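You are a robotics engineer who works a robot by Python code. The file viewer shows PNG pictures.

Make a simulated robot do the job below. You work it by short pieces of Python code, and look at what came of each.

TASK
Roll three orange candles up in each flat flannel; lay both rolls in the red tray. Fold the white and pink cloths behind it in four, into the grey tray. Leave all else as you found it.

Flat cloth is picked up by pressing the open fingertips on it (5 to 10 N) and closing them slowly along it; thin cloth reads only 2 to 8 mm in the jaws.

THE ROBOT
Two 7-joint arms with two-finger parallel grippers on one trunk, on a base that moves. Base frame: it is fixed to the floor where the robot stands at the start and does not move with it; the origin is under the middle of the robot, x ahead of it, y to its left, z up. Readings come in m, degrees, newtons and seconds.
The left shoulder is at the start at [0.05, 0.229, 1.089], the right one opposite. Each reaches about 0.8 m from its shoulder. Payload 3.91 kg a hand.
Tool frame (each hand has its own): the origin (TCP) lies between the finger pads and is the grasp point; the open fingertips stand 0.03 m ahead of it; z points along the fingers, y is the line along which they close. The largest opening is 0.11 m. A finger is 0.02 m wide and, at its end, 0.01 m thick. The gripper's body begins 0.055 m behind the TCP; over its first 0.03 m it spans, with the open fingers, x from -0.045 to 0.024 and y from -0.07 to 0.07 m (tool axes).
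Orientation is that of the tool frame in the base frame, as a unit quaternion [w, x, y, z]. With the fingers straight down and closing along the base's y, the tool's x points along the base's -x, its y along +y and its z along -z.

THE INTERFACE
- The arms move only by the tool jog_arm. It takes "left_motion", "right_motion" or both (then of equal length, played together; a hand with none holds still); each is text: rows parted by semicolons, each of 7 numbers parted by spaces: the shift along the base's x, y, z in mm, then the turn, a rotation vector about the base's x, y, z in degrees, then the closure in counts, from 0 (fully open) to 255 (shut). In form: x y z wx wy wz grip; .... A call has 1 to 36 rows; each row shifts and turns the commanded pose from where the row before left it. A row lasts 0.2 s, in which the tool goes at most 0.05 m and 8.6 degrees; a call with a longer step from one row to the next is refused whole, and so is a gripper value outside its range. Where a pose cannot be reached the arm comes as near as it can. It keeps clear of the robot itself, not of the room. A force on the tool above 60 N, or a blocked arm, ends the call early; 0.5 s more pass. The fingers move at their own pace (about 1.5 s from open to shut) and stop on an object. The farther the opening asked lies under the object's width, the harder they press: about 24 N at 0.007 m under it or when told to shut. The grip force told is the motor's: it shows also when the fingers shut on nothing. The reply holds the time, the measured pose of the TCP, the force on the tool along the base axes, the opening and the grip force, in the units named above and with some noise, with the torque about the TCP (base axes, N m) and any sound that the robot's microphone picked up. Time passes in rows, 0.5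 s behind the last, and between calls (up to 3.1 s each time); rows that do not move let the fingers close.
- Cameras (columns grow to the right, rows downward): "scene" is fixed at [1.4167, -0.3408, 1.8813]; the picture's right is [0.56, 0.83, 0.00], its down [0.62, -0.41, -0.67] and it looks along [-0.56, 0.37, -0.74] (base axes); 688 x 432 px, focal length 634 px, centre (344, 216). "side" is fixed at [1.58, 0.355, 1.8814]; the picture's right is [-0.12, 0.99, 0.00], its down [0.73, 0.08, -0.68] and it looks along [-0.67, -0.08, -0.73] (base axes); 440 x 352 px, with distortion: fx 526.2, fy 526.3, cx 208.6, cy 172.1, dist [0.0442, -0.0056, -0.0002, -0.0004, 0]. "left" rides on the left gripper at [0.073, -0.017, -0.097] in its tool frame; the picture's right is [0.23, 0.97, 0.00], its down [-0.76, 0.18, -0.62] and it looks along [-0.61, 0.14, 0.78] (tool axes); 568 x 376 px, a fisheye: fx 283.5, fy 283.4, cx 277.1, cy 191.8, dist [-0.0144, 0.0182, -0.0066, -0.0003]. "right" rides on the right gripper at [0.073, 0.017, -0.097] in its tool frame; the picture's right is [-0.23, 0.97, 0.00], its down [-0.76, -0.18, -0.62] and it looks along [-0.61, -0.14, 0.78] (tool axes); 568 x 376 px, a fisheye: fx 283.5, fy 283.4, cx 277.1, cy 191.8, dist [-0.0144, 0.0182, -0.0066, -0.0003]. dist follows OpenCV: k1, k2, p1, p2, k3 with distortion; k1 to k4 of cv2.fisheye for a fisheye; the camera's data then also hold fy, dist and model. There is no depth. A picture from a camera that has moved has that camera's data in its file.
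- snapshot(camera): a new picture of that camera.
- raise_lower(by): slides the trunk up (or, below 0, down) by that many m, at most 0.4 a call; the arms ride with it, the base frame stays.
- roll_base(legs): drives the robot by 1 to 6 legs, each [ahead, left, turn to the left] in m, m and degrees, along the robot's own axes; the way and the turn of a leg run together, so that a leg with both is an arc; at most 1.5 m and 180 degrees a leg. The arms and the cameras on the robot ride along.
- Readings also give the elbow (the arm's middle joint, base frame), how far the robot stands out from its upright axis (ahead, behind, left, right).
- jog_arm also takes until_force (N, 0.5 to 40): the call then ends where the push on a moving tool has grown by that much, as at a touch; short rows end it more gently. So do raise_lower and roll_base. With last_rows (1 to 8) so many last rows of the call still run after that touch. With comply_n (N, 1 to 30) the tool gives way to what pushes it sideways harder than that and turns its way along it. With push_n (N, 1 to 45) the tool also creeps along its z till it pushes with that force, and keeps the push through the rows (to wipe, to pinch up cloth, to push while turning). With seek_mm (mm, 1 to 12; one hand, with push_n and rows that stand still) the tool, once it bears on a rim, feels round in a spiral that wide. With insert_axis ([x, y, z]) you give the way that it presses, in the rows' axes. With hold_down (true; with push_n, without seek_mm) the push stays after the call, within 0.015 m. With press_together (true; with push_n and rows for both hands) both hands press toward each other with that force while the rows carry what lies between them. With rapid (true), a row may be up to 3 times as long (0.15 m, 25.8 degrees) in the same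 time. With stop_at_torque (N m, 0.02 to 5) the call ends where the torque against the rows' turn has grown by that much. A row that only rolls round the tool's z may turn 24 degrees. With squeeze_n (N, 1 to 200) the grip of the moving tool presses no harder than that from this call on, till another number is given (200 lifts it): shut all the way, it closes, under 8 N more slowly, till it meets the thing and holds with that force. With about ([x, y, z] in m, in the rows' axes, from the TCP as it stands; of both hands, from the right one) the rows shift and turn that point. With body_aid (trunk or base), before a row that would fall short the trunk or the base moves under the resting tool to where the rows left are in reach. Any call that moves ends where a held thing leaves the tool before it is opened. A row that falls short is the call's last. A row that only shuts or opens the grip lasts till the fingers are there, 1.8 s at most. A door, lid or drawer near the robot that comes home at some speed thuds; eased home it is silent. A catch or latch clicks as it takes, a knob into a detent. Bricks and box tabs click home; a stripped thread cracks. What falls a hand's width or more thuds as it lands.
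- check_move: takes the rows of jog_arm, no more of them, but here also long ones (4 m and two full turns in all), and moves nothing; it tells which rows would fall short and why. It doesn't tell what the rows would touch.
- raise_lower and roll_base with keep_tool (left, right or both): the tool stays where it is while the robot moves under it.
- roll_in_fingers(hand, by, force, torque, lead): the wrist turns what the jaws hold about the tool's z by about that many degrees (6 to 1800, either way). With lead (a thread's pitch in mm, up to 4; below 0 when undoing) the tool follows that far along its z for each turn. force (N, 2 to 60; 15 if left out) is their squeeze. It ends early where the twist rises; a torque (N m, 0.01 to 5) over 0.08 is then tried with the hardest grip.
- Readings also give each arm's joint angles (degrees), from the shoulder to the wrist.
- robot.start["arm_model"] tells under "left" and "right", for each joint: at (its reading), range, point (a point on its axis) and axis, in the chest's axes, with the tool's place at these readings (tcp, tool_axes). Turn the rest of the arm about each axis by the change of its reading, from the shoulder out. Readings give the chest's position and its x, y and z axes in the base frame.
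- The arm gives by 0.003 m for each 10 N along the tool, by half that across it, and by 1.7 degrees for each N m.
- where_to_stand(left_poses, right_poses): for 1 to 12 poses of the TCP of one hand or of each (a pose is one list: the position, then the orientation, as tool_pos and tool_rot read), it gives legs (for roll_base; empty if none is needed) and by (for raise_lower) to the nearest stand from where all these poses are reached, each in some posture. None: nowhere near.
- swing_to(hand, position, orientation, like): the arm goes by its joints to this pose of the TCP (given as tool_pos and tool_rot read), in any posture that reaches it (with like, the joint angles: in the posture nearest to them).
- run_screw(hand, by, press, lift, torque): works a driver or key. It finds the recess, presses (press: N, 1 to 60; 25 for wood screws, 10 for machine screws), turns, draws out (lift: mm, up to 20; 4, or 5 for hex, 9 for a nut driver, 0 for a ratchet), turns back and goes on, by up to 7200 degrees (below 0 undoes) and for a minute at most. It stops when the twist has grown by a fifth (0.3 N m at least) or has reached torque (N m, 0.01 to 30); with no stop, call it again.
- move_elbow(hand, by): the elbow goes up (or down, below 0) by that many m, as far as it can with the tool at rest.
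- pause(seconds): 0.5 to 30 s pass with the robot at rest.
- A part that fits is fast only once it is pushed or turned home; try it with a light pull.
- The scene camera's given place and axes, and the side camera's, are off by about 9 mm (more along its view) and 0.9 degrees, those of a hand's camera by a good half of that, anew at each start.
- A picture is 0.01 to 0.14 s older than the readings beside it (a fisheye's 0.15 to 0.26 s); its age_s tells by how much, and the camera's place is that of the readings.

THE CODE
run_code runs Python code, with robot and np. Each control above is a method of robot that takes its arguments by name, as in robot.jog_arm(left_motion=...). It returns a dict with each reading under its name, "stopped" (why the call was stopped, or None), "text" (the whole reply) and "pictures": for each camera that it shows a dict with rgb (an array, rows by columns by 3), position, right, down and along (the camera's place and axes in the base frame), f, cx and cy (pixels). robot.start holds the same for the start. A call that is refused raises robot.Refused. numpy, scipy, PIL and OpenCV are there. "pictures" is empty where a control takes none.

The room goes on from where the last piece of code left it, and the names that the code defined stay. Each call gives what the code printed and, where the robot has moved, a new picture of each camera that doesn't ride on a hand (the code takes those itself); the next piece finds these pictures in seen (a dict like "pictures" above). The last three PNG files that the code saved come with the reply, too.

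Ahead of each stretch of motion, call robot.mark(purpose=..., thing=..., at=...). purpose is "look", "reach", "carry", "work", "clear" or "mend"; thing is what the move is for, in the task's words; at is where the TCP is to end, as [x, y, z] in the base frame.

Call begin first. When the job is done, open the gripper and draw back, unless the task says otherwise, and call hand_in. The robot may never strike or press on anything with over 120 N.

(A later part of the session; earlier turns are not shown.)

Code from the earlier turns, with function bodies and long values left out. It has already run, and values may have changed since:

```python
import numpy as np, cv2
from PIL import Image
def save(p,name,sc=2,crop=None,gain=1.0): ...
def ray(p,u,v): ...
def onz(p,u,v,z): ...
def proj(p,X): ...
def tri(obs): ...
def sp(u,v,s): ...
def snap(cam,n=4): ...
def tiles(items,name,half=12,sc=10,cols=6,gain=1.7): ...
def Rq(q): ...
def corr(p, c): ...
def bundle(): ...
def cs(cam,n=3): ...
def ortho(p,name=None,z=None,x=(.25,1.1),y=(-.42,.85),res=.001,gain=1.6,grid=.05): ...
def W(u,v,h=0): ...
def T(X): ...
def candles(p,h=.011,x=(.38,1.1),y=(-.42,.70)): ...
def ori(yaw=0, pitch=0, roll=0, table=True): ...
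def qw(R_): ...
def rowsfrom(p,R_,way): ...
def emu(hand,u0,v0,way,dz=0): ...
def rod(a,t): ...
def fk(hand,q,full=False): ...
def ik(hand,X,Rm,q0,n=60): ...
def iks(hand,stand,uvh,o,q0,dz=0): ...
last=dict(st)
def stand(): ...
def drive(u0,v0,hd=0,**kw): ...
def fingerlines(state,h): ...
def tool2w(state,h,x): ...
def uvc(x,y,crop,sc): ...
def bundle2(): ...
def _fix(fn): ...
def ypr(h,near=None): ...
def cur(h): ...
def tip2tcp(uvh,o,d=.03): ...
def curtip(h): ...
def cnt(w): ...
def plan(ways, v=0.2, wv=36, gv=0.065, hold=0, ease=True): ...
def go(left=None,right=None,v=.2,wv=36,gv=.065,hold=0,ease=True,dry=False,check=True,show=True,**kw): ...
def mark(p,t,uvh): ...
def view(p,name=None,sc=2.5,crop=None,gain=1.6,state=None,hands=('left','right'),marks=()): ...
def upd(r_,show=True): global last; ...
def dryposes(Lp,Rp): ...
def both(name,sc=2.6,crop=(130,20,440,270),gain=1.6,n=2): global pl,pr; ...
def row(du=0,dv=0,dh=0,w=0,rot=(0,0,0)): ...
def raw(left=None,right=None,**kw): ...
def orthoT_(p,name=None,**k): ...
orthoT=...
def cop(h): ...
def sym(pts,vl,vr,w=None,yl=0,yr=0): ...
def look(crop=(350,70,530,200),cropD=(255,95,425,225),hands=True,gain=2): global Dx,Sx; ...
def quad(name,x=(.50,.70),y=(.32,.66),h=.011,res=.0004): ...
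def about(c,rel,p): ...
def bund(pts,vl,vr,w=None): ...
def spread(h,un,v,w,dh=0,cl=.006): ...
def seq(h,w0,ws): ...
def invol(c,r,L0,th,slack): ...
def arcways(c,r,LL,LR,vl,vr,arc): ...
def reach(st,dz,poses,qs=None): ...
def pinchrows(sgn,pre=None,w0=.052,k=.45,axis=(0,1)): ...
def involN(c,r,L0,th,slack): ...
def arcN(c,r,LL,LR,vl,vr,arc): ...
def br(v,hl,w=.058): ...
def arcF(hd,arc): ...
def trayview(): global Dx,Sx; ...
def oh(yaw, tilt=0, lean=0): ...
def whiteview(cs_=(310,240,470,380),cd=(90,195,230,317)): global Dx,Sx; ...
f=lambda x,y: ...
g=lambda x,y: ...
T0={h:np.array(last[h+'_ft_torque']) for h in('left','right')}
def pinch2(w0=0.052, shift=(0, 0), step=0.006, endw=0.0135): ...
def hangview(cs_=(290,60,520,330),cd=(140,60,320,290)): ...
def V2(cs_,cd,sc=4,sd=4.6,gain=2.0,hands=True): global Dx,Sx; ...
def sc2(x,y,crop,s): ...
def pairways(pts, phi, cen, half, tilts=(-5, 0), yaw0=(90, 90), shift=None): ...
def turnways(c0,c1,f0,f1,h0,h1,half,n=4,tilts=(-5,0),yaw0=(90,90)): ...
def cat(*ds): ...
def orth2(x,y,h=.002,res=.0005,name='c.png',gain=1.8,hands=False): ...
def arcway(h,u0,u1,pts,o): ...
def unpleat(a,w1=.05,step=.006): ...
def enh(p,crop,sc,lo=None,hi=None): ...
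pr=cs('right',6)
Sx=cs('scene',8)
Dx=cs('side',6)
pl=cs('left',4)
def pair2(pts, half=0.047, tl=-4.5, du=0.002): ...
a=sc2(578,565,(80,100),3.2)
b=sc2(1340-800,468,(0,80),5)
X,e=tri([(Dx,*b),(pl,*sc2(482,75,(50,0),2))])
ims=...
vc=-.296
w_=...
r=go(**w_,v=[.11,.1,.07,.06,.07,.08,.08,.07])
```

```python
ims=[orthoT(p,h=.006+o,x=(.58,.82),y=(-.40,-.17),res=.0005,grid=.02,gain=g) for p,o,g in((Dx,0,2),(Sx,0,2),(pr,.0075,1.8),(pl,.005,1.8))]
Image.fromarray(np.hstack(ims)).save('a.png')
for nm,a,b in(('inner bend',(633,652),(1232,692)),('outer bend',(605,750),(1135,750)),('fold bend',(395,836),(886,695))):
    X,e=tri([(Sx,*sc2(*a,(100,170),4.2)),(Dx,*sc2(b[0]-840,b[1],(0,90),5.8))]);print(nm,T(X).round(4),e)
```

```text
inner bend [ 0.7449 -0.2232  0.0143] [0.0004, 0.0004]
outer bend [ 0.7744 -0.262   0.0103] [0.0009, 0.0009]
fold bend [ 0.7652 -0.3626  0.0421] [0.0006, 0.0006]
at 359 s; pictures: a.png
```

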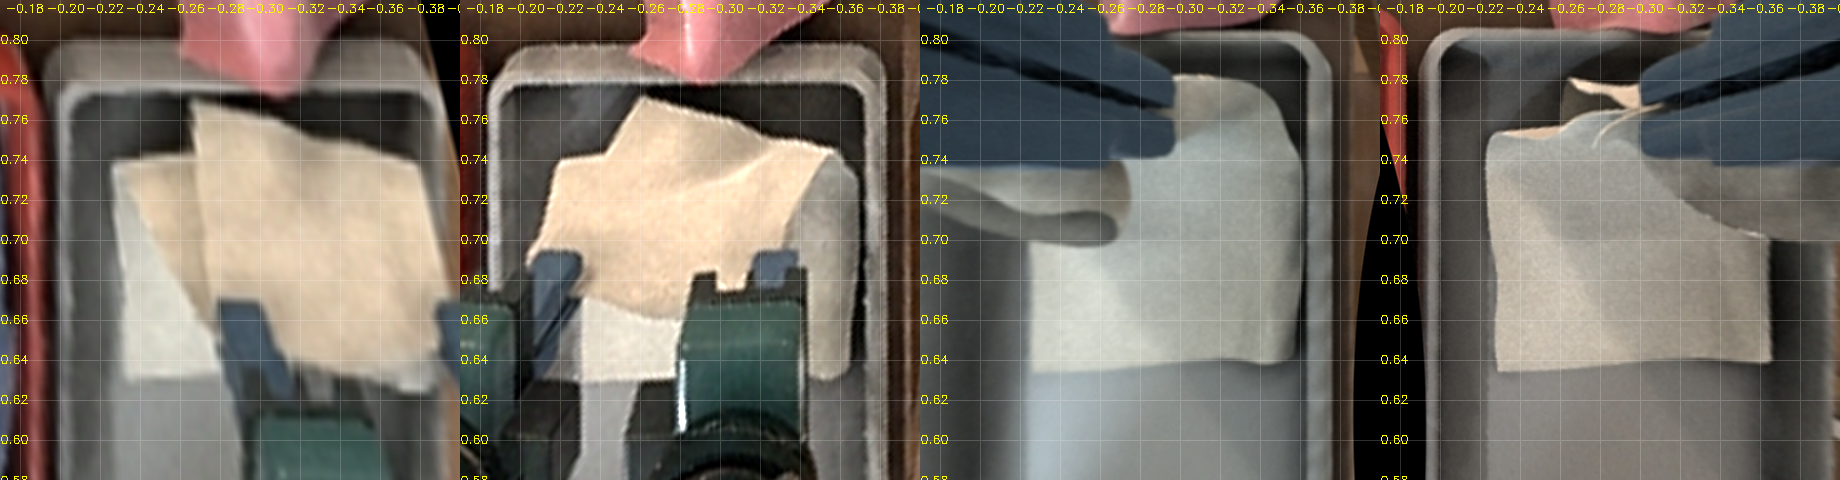

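```python
mark('work','white cloth',(0.689,-0.296,0.012))
w_=pair2([(.735,vc,.085),(.715,vc,.064),(.697,vc,.042),(.689,vc,.023),(.689,vc,.012)],du=.0005)
r=go(**w_,v=.06)
V2((100,170,300,400),(0,90,140,250),sc=4.2,sd=5.8,gain=1.8,hands=False)
both('b.png',sc=2.6,n=4,crop=(110,40,440,280))
ims=[orthoT(p,h=.007+o,x=(.58,.82),y=(-.40,-.17),res=.0005,grid=.02,gain=g) for p,o,g in((Dx,0,2),(Sx,0,2),(pr,.0075,1.8),(pl,.005,1.8))]
Image.fromarray(np.hstack(ims)).save('c.png')
```

```text
t=361.3 stopped=
  l tip=[ 0.6883 -0.2488  0.0169] o=[-90.   0.  -4.] F=[ 0.2 -0.3  0.1] w=0.0027 gf=23.9
  r tip=[ 0.6902 -0.3433  0.023 ] o=[90. -1.  4.] F=[0.5 0.3 6.9] w=0.0015 gf=23.6
   stops so far : 2
at 361 s; pictures: scene, side, a.png, b.png, c.png
```

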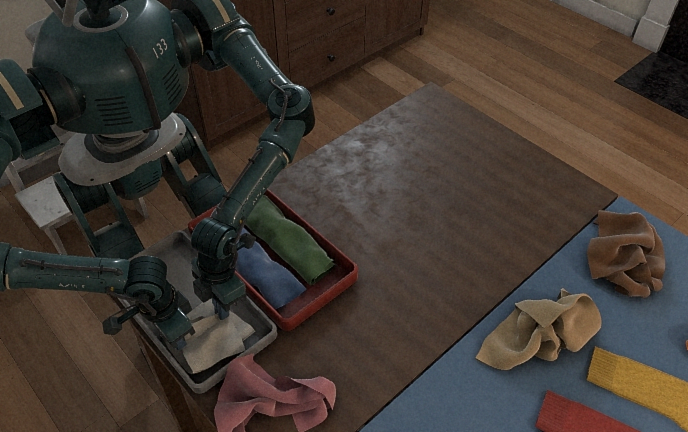

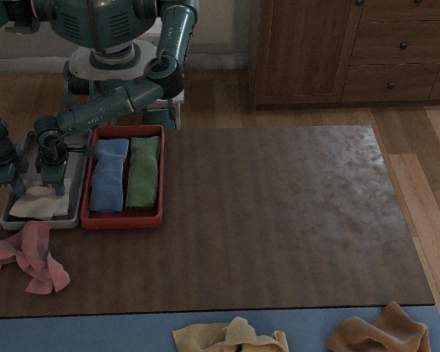

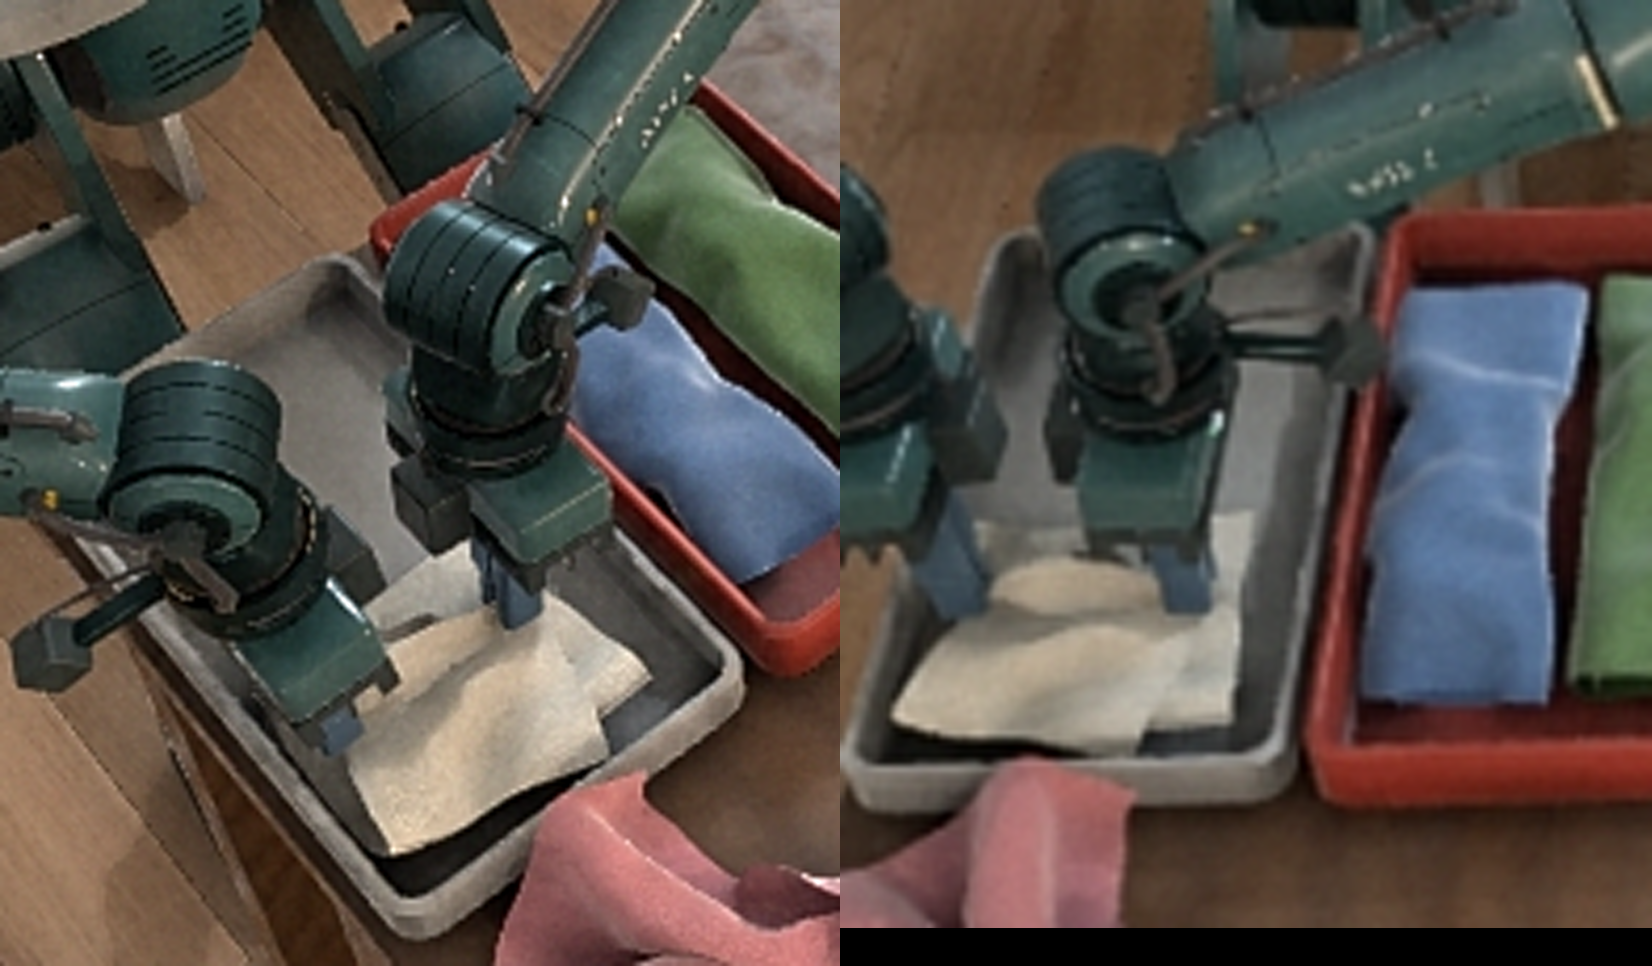

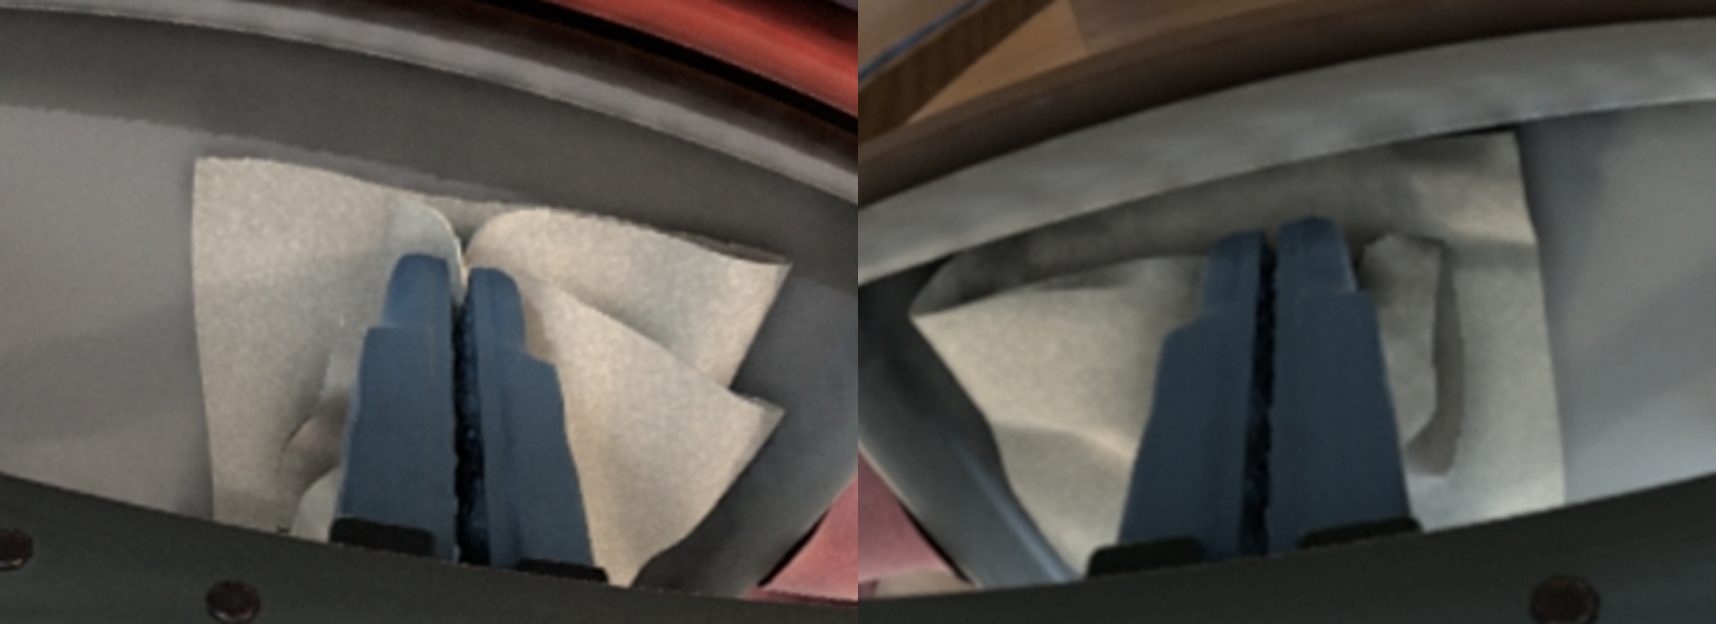

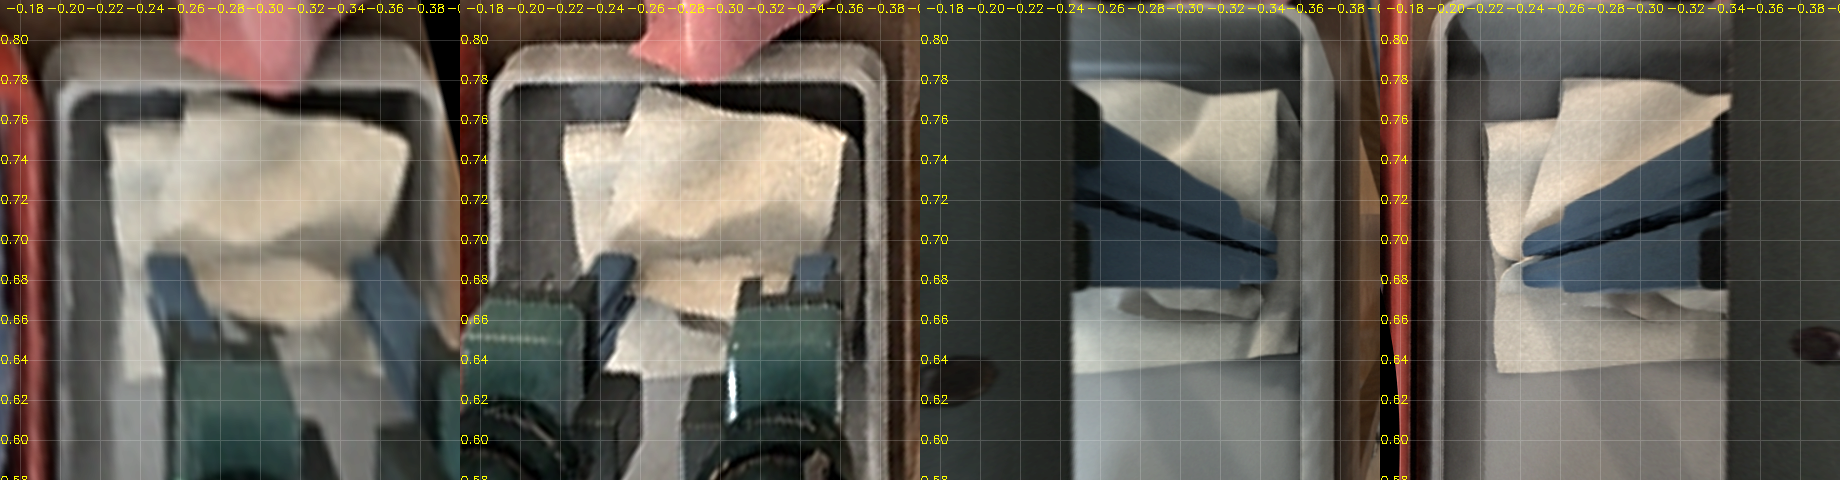

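```python
T0['left']=np.array(last['left_ft_torque']); print(T0, last['right_ft_torque'])
r=raw(left=[row(dh=-.002),row(dh=-.001),row(),row(),row()],right=[row(dh=.0005),row(),row(),row(),row()],push_n=5)
rows=unpleat((-1,0),.0256)
r=raw(left=rows,right=rows,push_n=5)
print(cop('left'),cop('right'))
V2((100,170,300,400),(0,90,140,250),sc=4.2,sd=5.8,gain=1.8,hands=False)
both('b.png',sc=2.6,n=4,crop=(110,40,440,280))
```

```text
{'left': array([-0.12,  0.01,  0.  ]), 'right': array([-0.01, -0.04,  0.  ])} [-0.04, -0.1, 0.0]
t=362.5 stopped=
  l tip=[ 0.6888 -0.2493  0.0124] o=[-90.  -0.  -4.] F=[-0.2 -0.4  3.9] w=0.0027 gf=24.1
  r tip=[ 0.6902 -0.3436  0.0235] o=[90. -1.  4.] F=[0.1 0.8 5. ] w=0.0015 gf=24.1
   left_mean force : [-0.27, -0.72, 3.19]
   right_mean force : [0.06, 0.82, 4.89]
   stops so far : 2
t=363.8 stopped=
  l tip=[ 0.6777 -0.2486  0.012 ] o=[-90.  -1.  -4.] F=[1.3 0.4 4.8] w=0.0258 gf=0.5
  r tip=[ 0.6765 -0.3434  0.0176] o=[90.  0.  4.] F=[-0.4  0.4  0.1] w=0.0255 gf=0.1
   stops so far : 2
(array([0.0111, 0.0169]), array([ 0.09, -0.09,  0.  ])) (array([ 0.1436, -0.5461]), array([-0.04, -0.  ,  0.  ]))
at 364 s; pictures: scene, side, a.png, b.png
```

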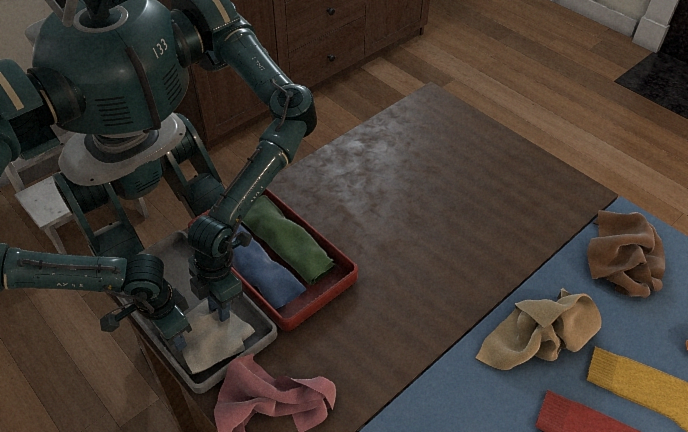

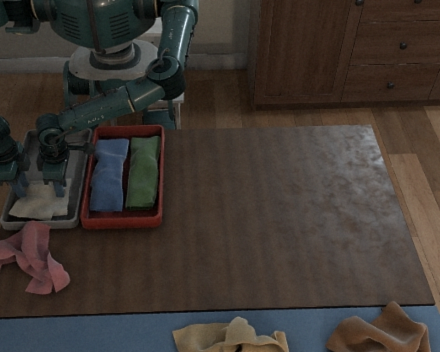

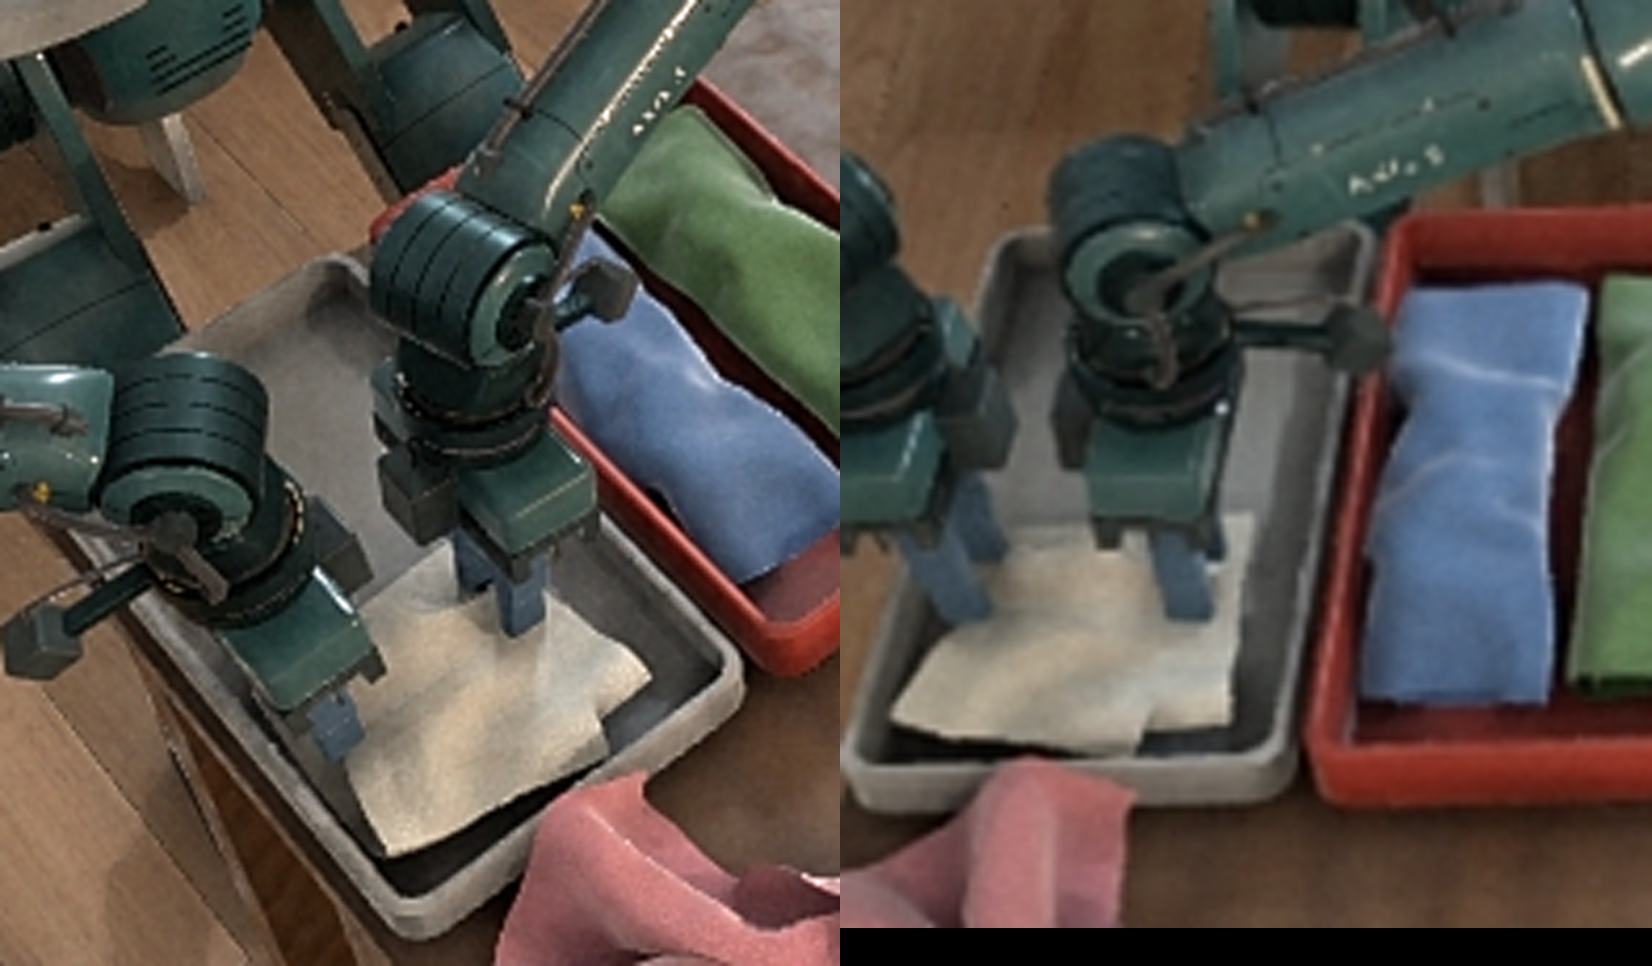

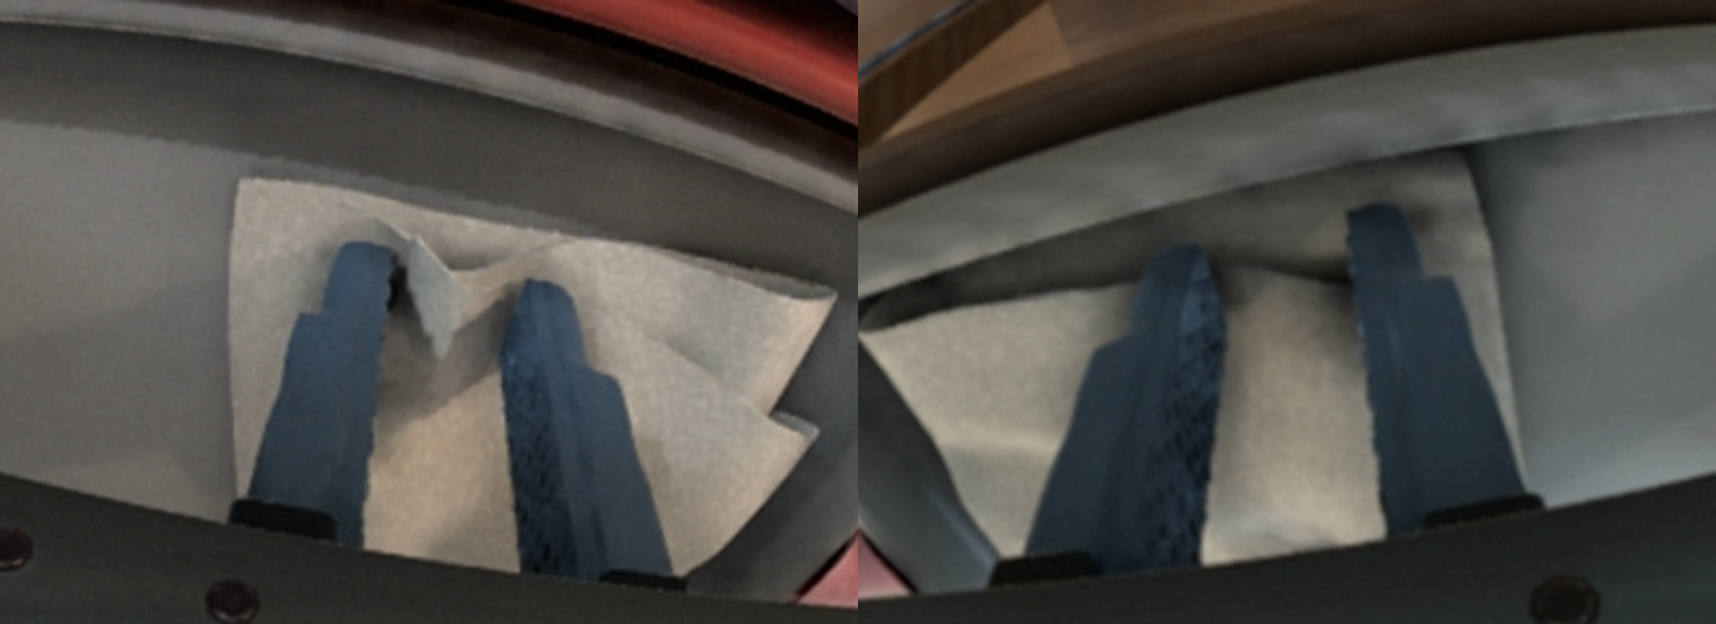

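```python
T0['right']=np.array(last['right_ft_torque'])
r=raw(right=[row(dh=-.0015,w=.0255),row(dh=-.001,w=.0255)]+[row(w=.0255)]*3,push_n=5)
print(cop('right'))
pr=cs('right',5);pl=cs('left',5)
Image.fromarray(np.hstack([view(pl,sc=4,crop=(180,80,440,270),gain=1.8),view(pr,sc=4,crop=(130,70,370,260),gain=2.6)])).save('b.png')
```

```text
t=365.0 stopped=
  l tip=[ 0.6775 -0.2484  0.012 ] o=[-90.  -1.  -4.] F=[1.  0.5 4.8] w=0.0258 gf=0.8
  r tip=[ 0.6773 -0.3431  0.0134] o=[90.  0.  4.] F=[-0.8 -0.5  4.4] w=0.0256 gf=0.3
   left_mean force : [1.07, 0.34, 4.51]
   right_mean force : [-0.81, -0.52, 5.65]
   stops so far : 2
(array([-0.0156,  0.0126]), array([0.04, 0.09, 0.01]))
at 365 s; pictures: scene, side, b.png
```

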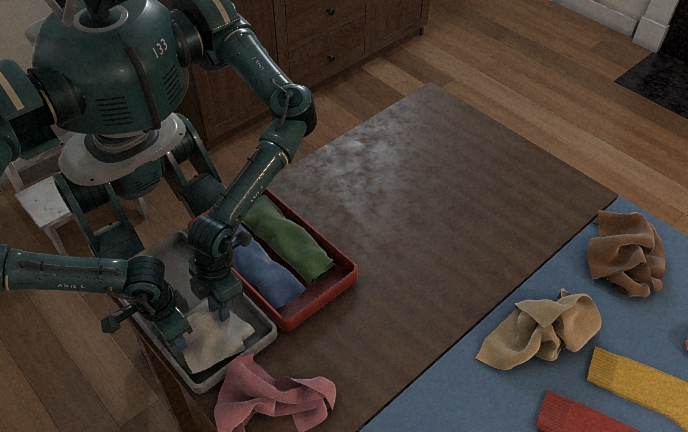

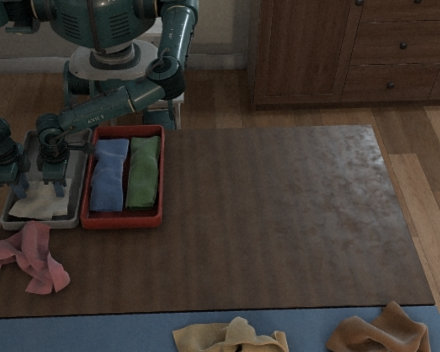

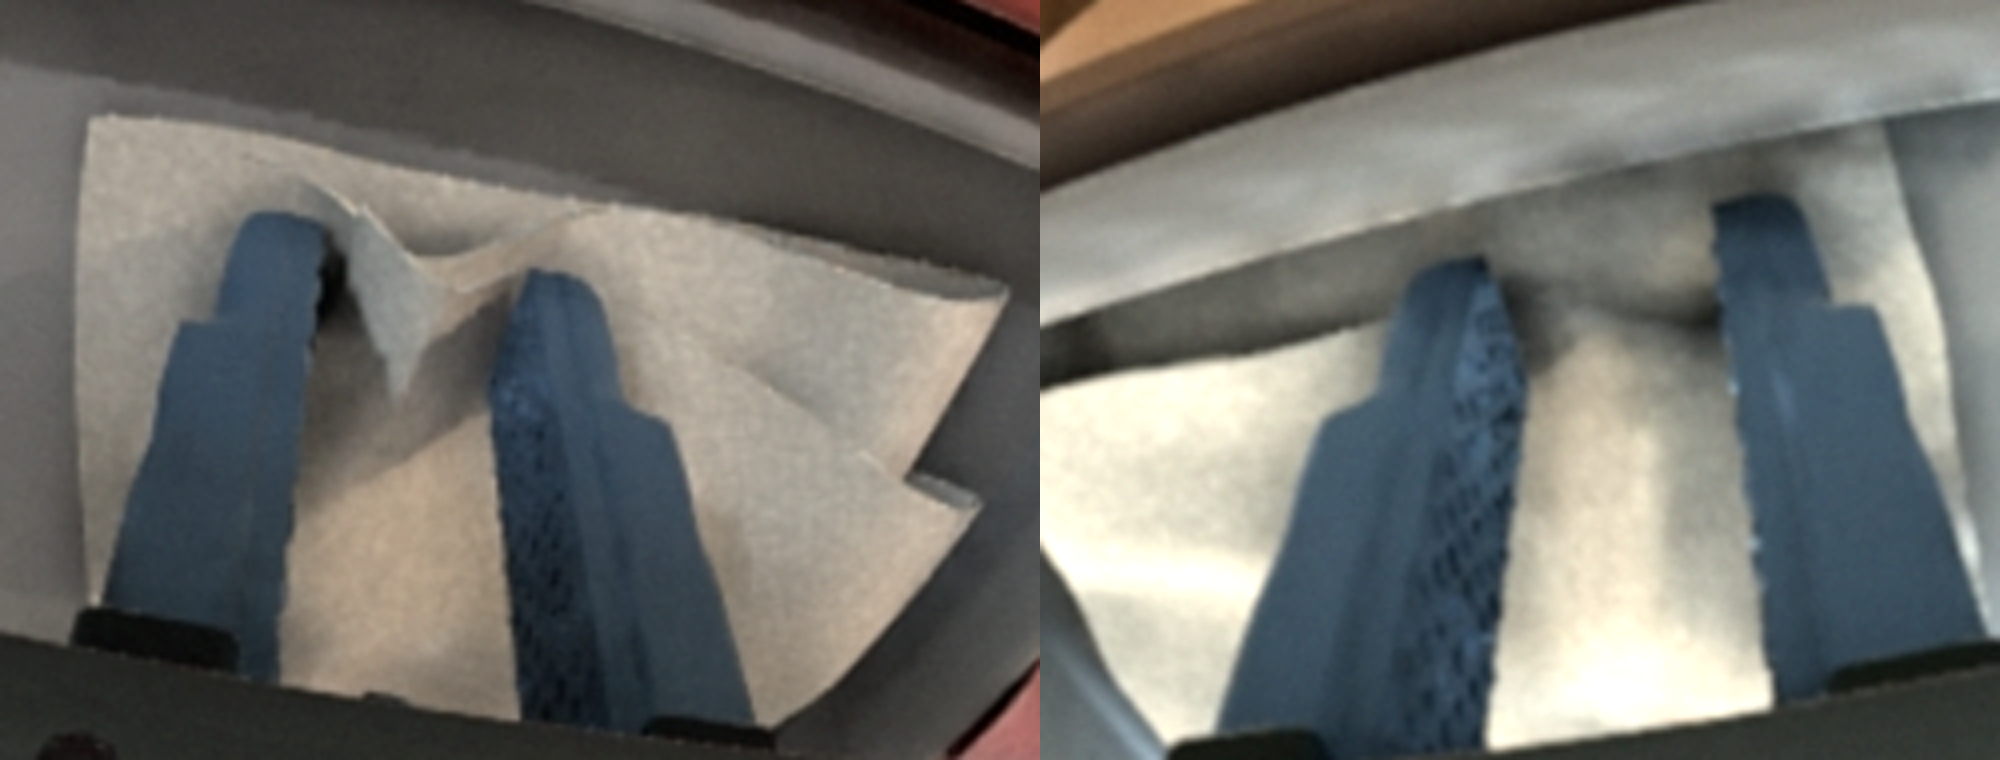

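```python
op=[row(du=-.003,w=.0255+.006*i) for i in(1,2,3,4)]
r=raw(left=[row(w=.0255)]*3+op,right=[row(w=.0255,rot=(0,.7,0))]*2+[row(w=.0255)]+op,push_n=5)
print(cop('left'),cop('right'))
V2((100,170,300,400),(0,90,140,250),sc=4.2,sd=5.8,gain=1.8,hands=False)
pr=cs('right',5);pl=cs('left',5)
Image.fromarray(np.hstack([view(pl,sc=3.4,crop=(160,70,450,280),gain=1.8),view(pr,sc=3.4,crop=(120,60,400,270),gain=2.6)])).save('b.png')
```

```text
t=366.9 stopped=
  l tip=[ 0.6658 -0.2489  0.0118] o=[-90.  -1.  -4.] F=[1.2 0.4 4.6] w=0.0498 gf=0.8
  r tip=[ 0.6662 -0.3428  0.0134] o=[90.  1.  4.] F=[1.  0.8 5.1] w=0.0496 gf=0.8
   stops so far : 2
(array([0.0325, 0.0212]), array([ 0.1 , -0.19, -0.01])) (array([ 0.029, -0.005]), array([-0.01, -0.18,  0.01]))
at 367 s; pictures: scene, side, a.png, b.png
```

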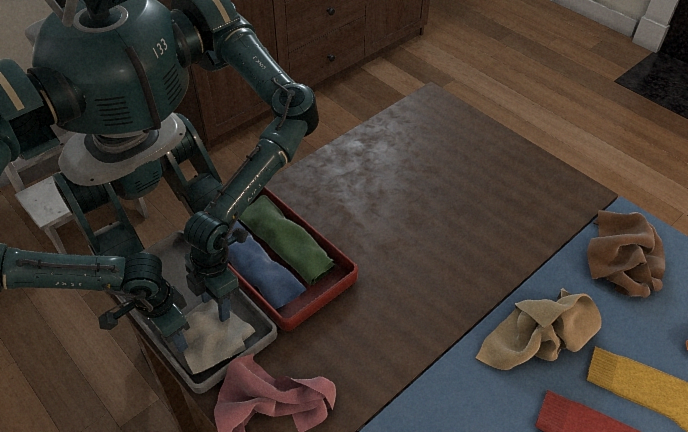

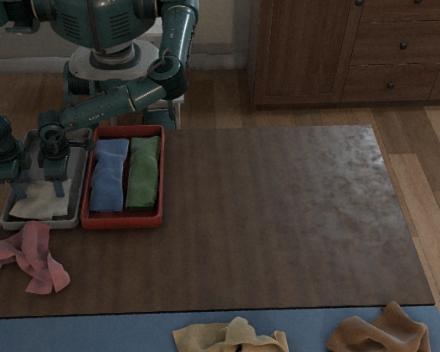

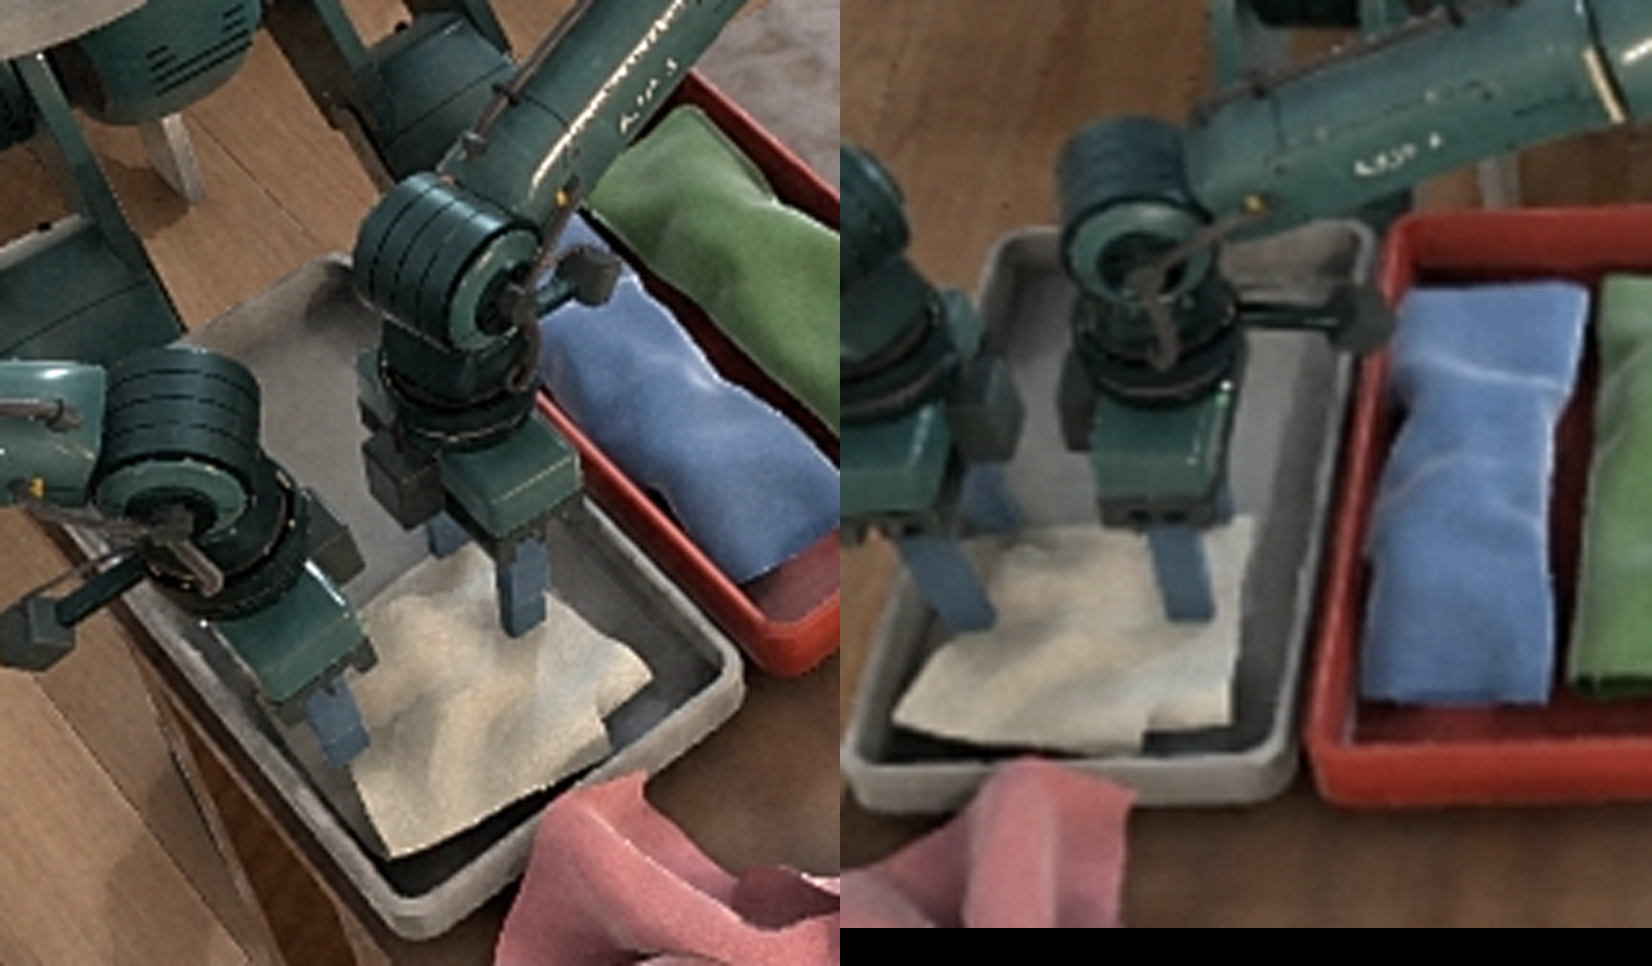

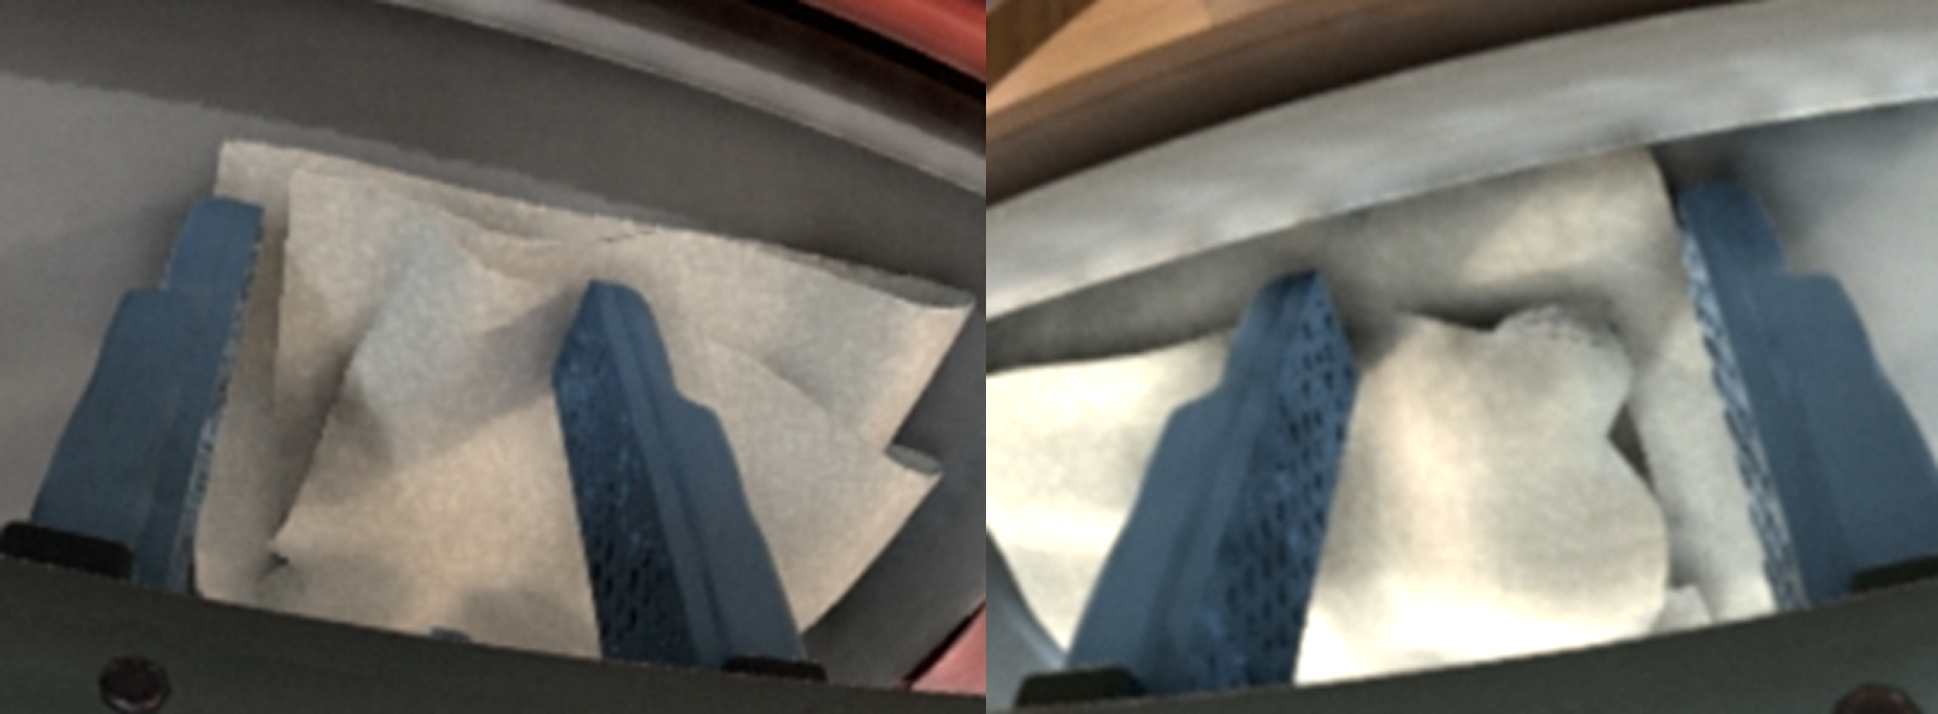

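```python
mark('clear','white cloth',(0.665,-0.28,0.085))
r=go(left=[((.665,-.249,.03),None,None),((.665,-.235,.085),None,None)],right=[((.665,-.343,.031),None,None),((.665,-.335,.085),None,None)],v=.12)
V2((100,170,350,432),(0,90,140,310),sc=3.8,sd=4.5,gain=1.8,hands=False)
pr=cs('right',5);pl=cs('left',5)
Image.fromarray(np.hstack([view(pl,sc=3.,crop=(160,40,500,280),gain=1.8),view(pr,sc=3.,crop=(60,30,400,270),gain=2.)])).save('b.png')
```

```text
t=368.4 stopped=
  l tip=[ 0.6639 -0.2349  0.0831] o=[-90.  -0.  -4.] F=[0.  0.2 0. ] w=0.0496 gf=0.1
  r tip=[ 0.6627 -0.3352  0.0834] o=[90.  1.  4.] F=[-0.4  0.1  0. ] w=0.0493 gf=0.1
   stops so far : 2
at 368 s; pictures: scene, side, a.png
```

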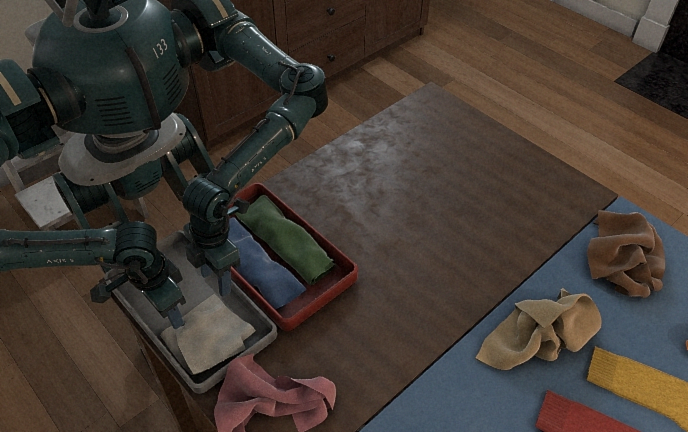

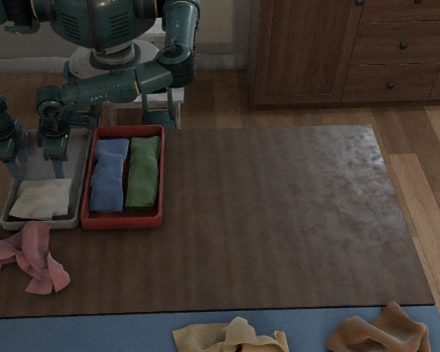

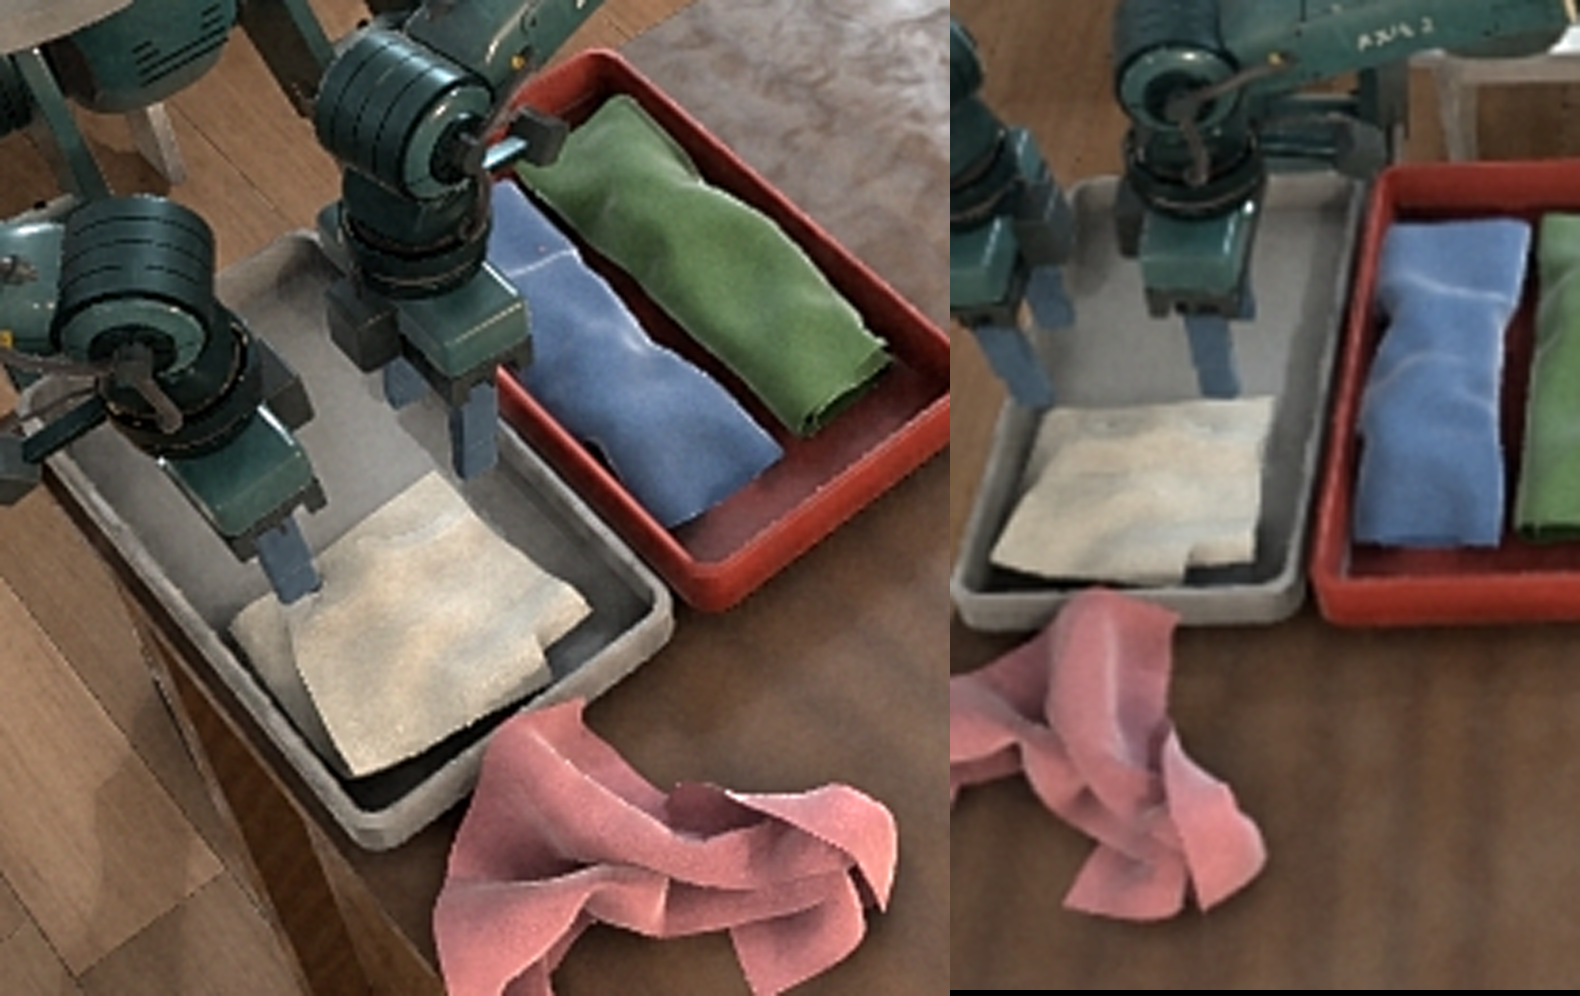

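```python
pr=cs('right',6);pl=cs('left',6)
a=view(pl,sc=3.,crop=(160,40,500,280),gain=1.8);b=view(pr,sc=3.,crop=(60,30,400,270),gain=2.)
Image.fromarray(np.hstack([a,b])).save('b.png')
Sx=cs('scene',10);Dx=cs('side',10)
a=view(Sx,sc=8,crop=(205,340,345,432),gain=1.9);b=view(Dx,sc=9,crop=(0,215,80,300),gain=1.9)
Image.fromarray(np.hstack([np.pad(a,((0,len(b)-len(a)),(0,0),(0,0))),b])).save('a.png')
ims=[orthoT(p,h=.012+o,x=(.6,1.02),y=(-.42,-.17),res=.0005,grid=.02,gain=g) for p,o,g in((Dx,0,2),(Sx,0,2),(pr,.0075,1.8),(pl,.005,1.8))]
Image.fromarray(np.hstack(ims)).save('c.png')
```

```text
at 368 s; pictures: a.png, c.png
```

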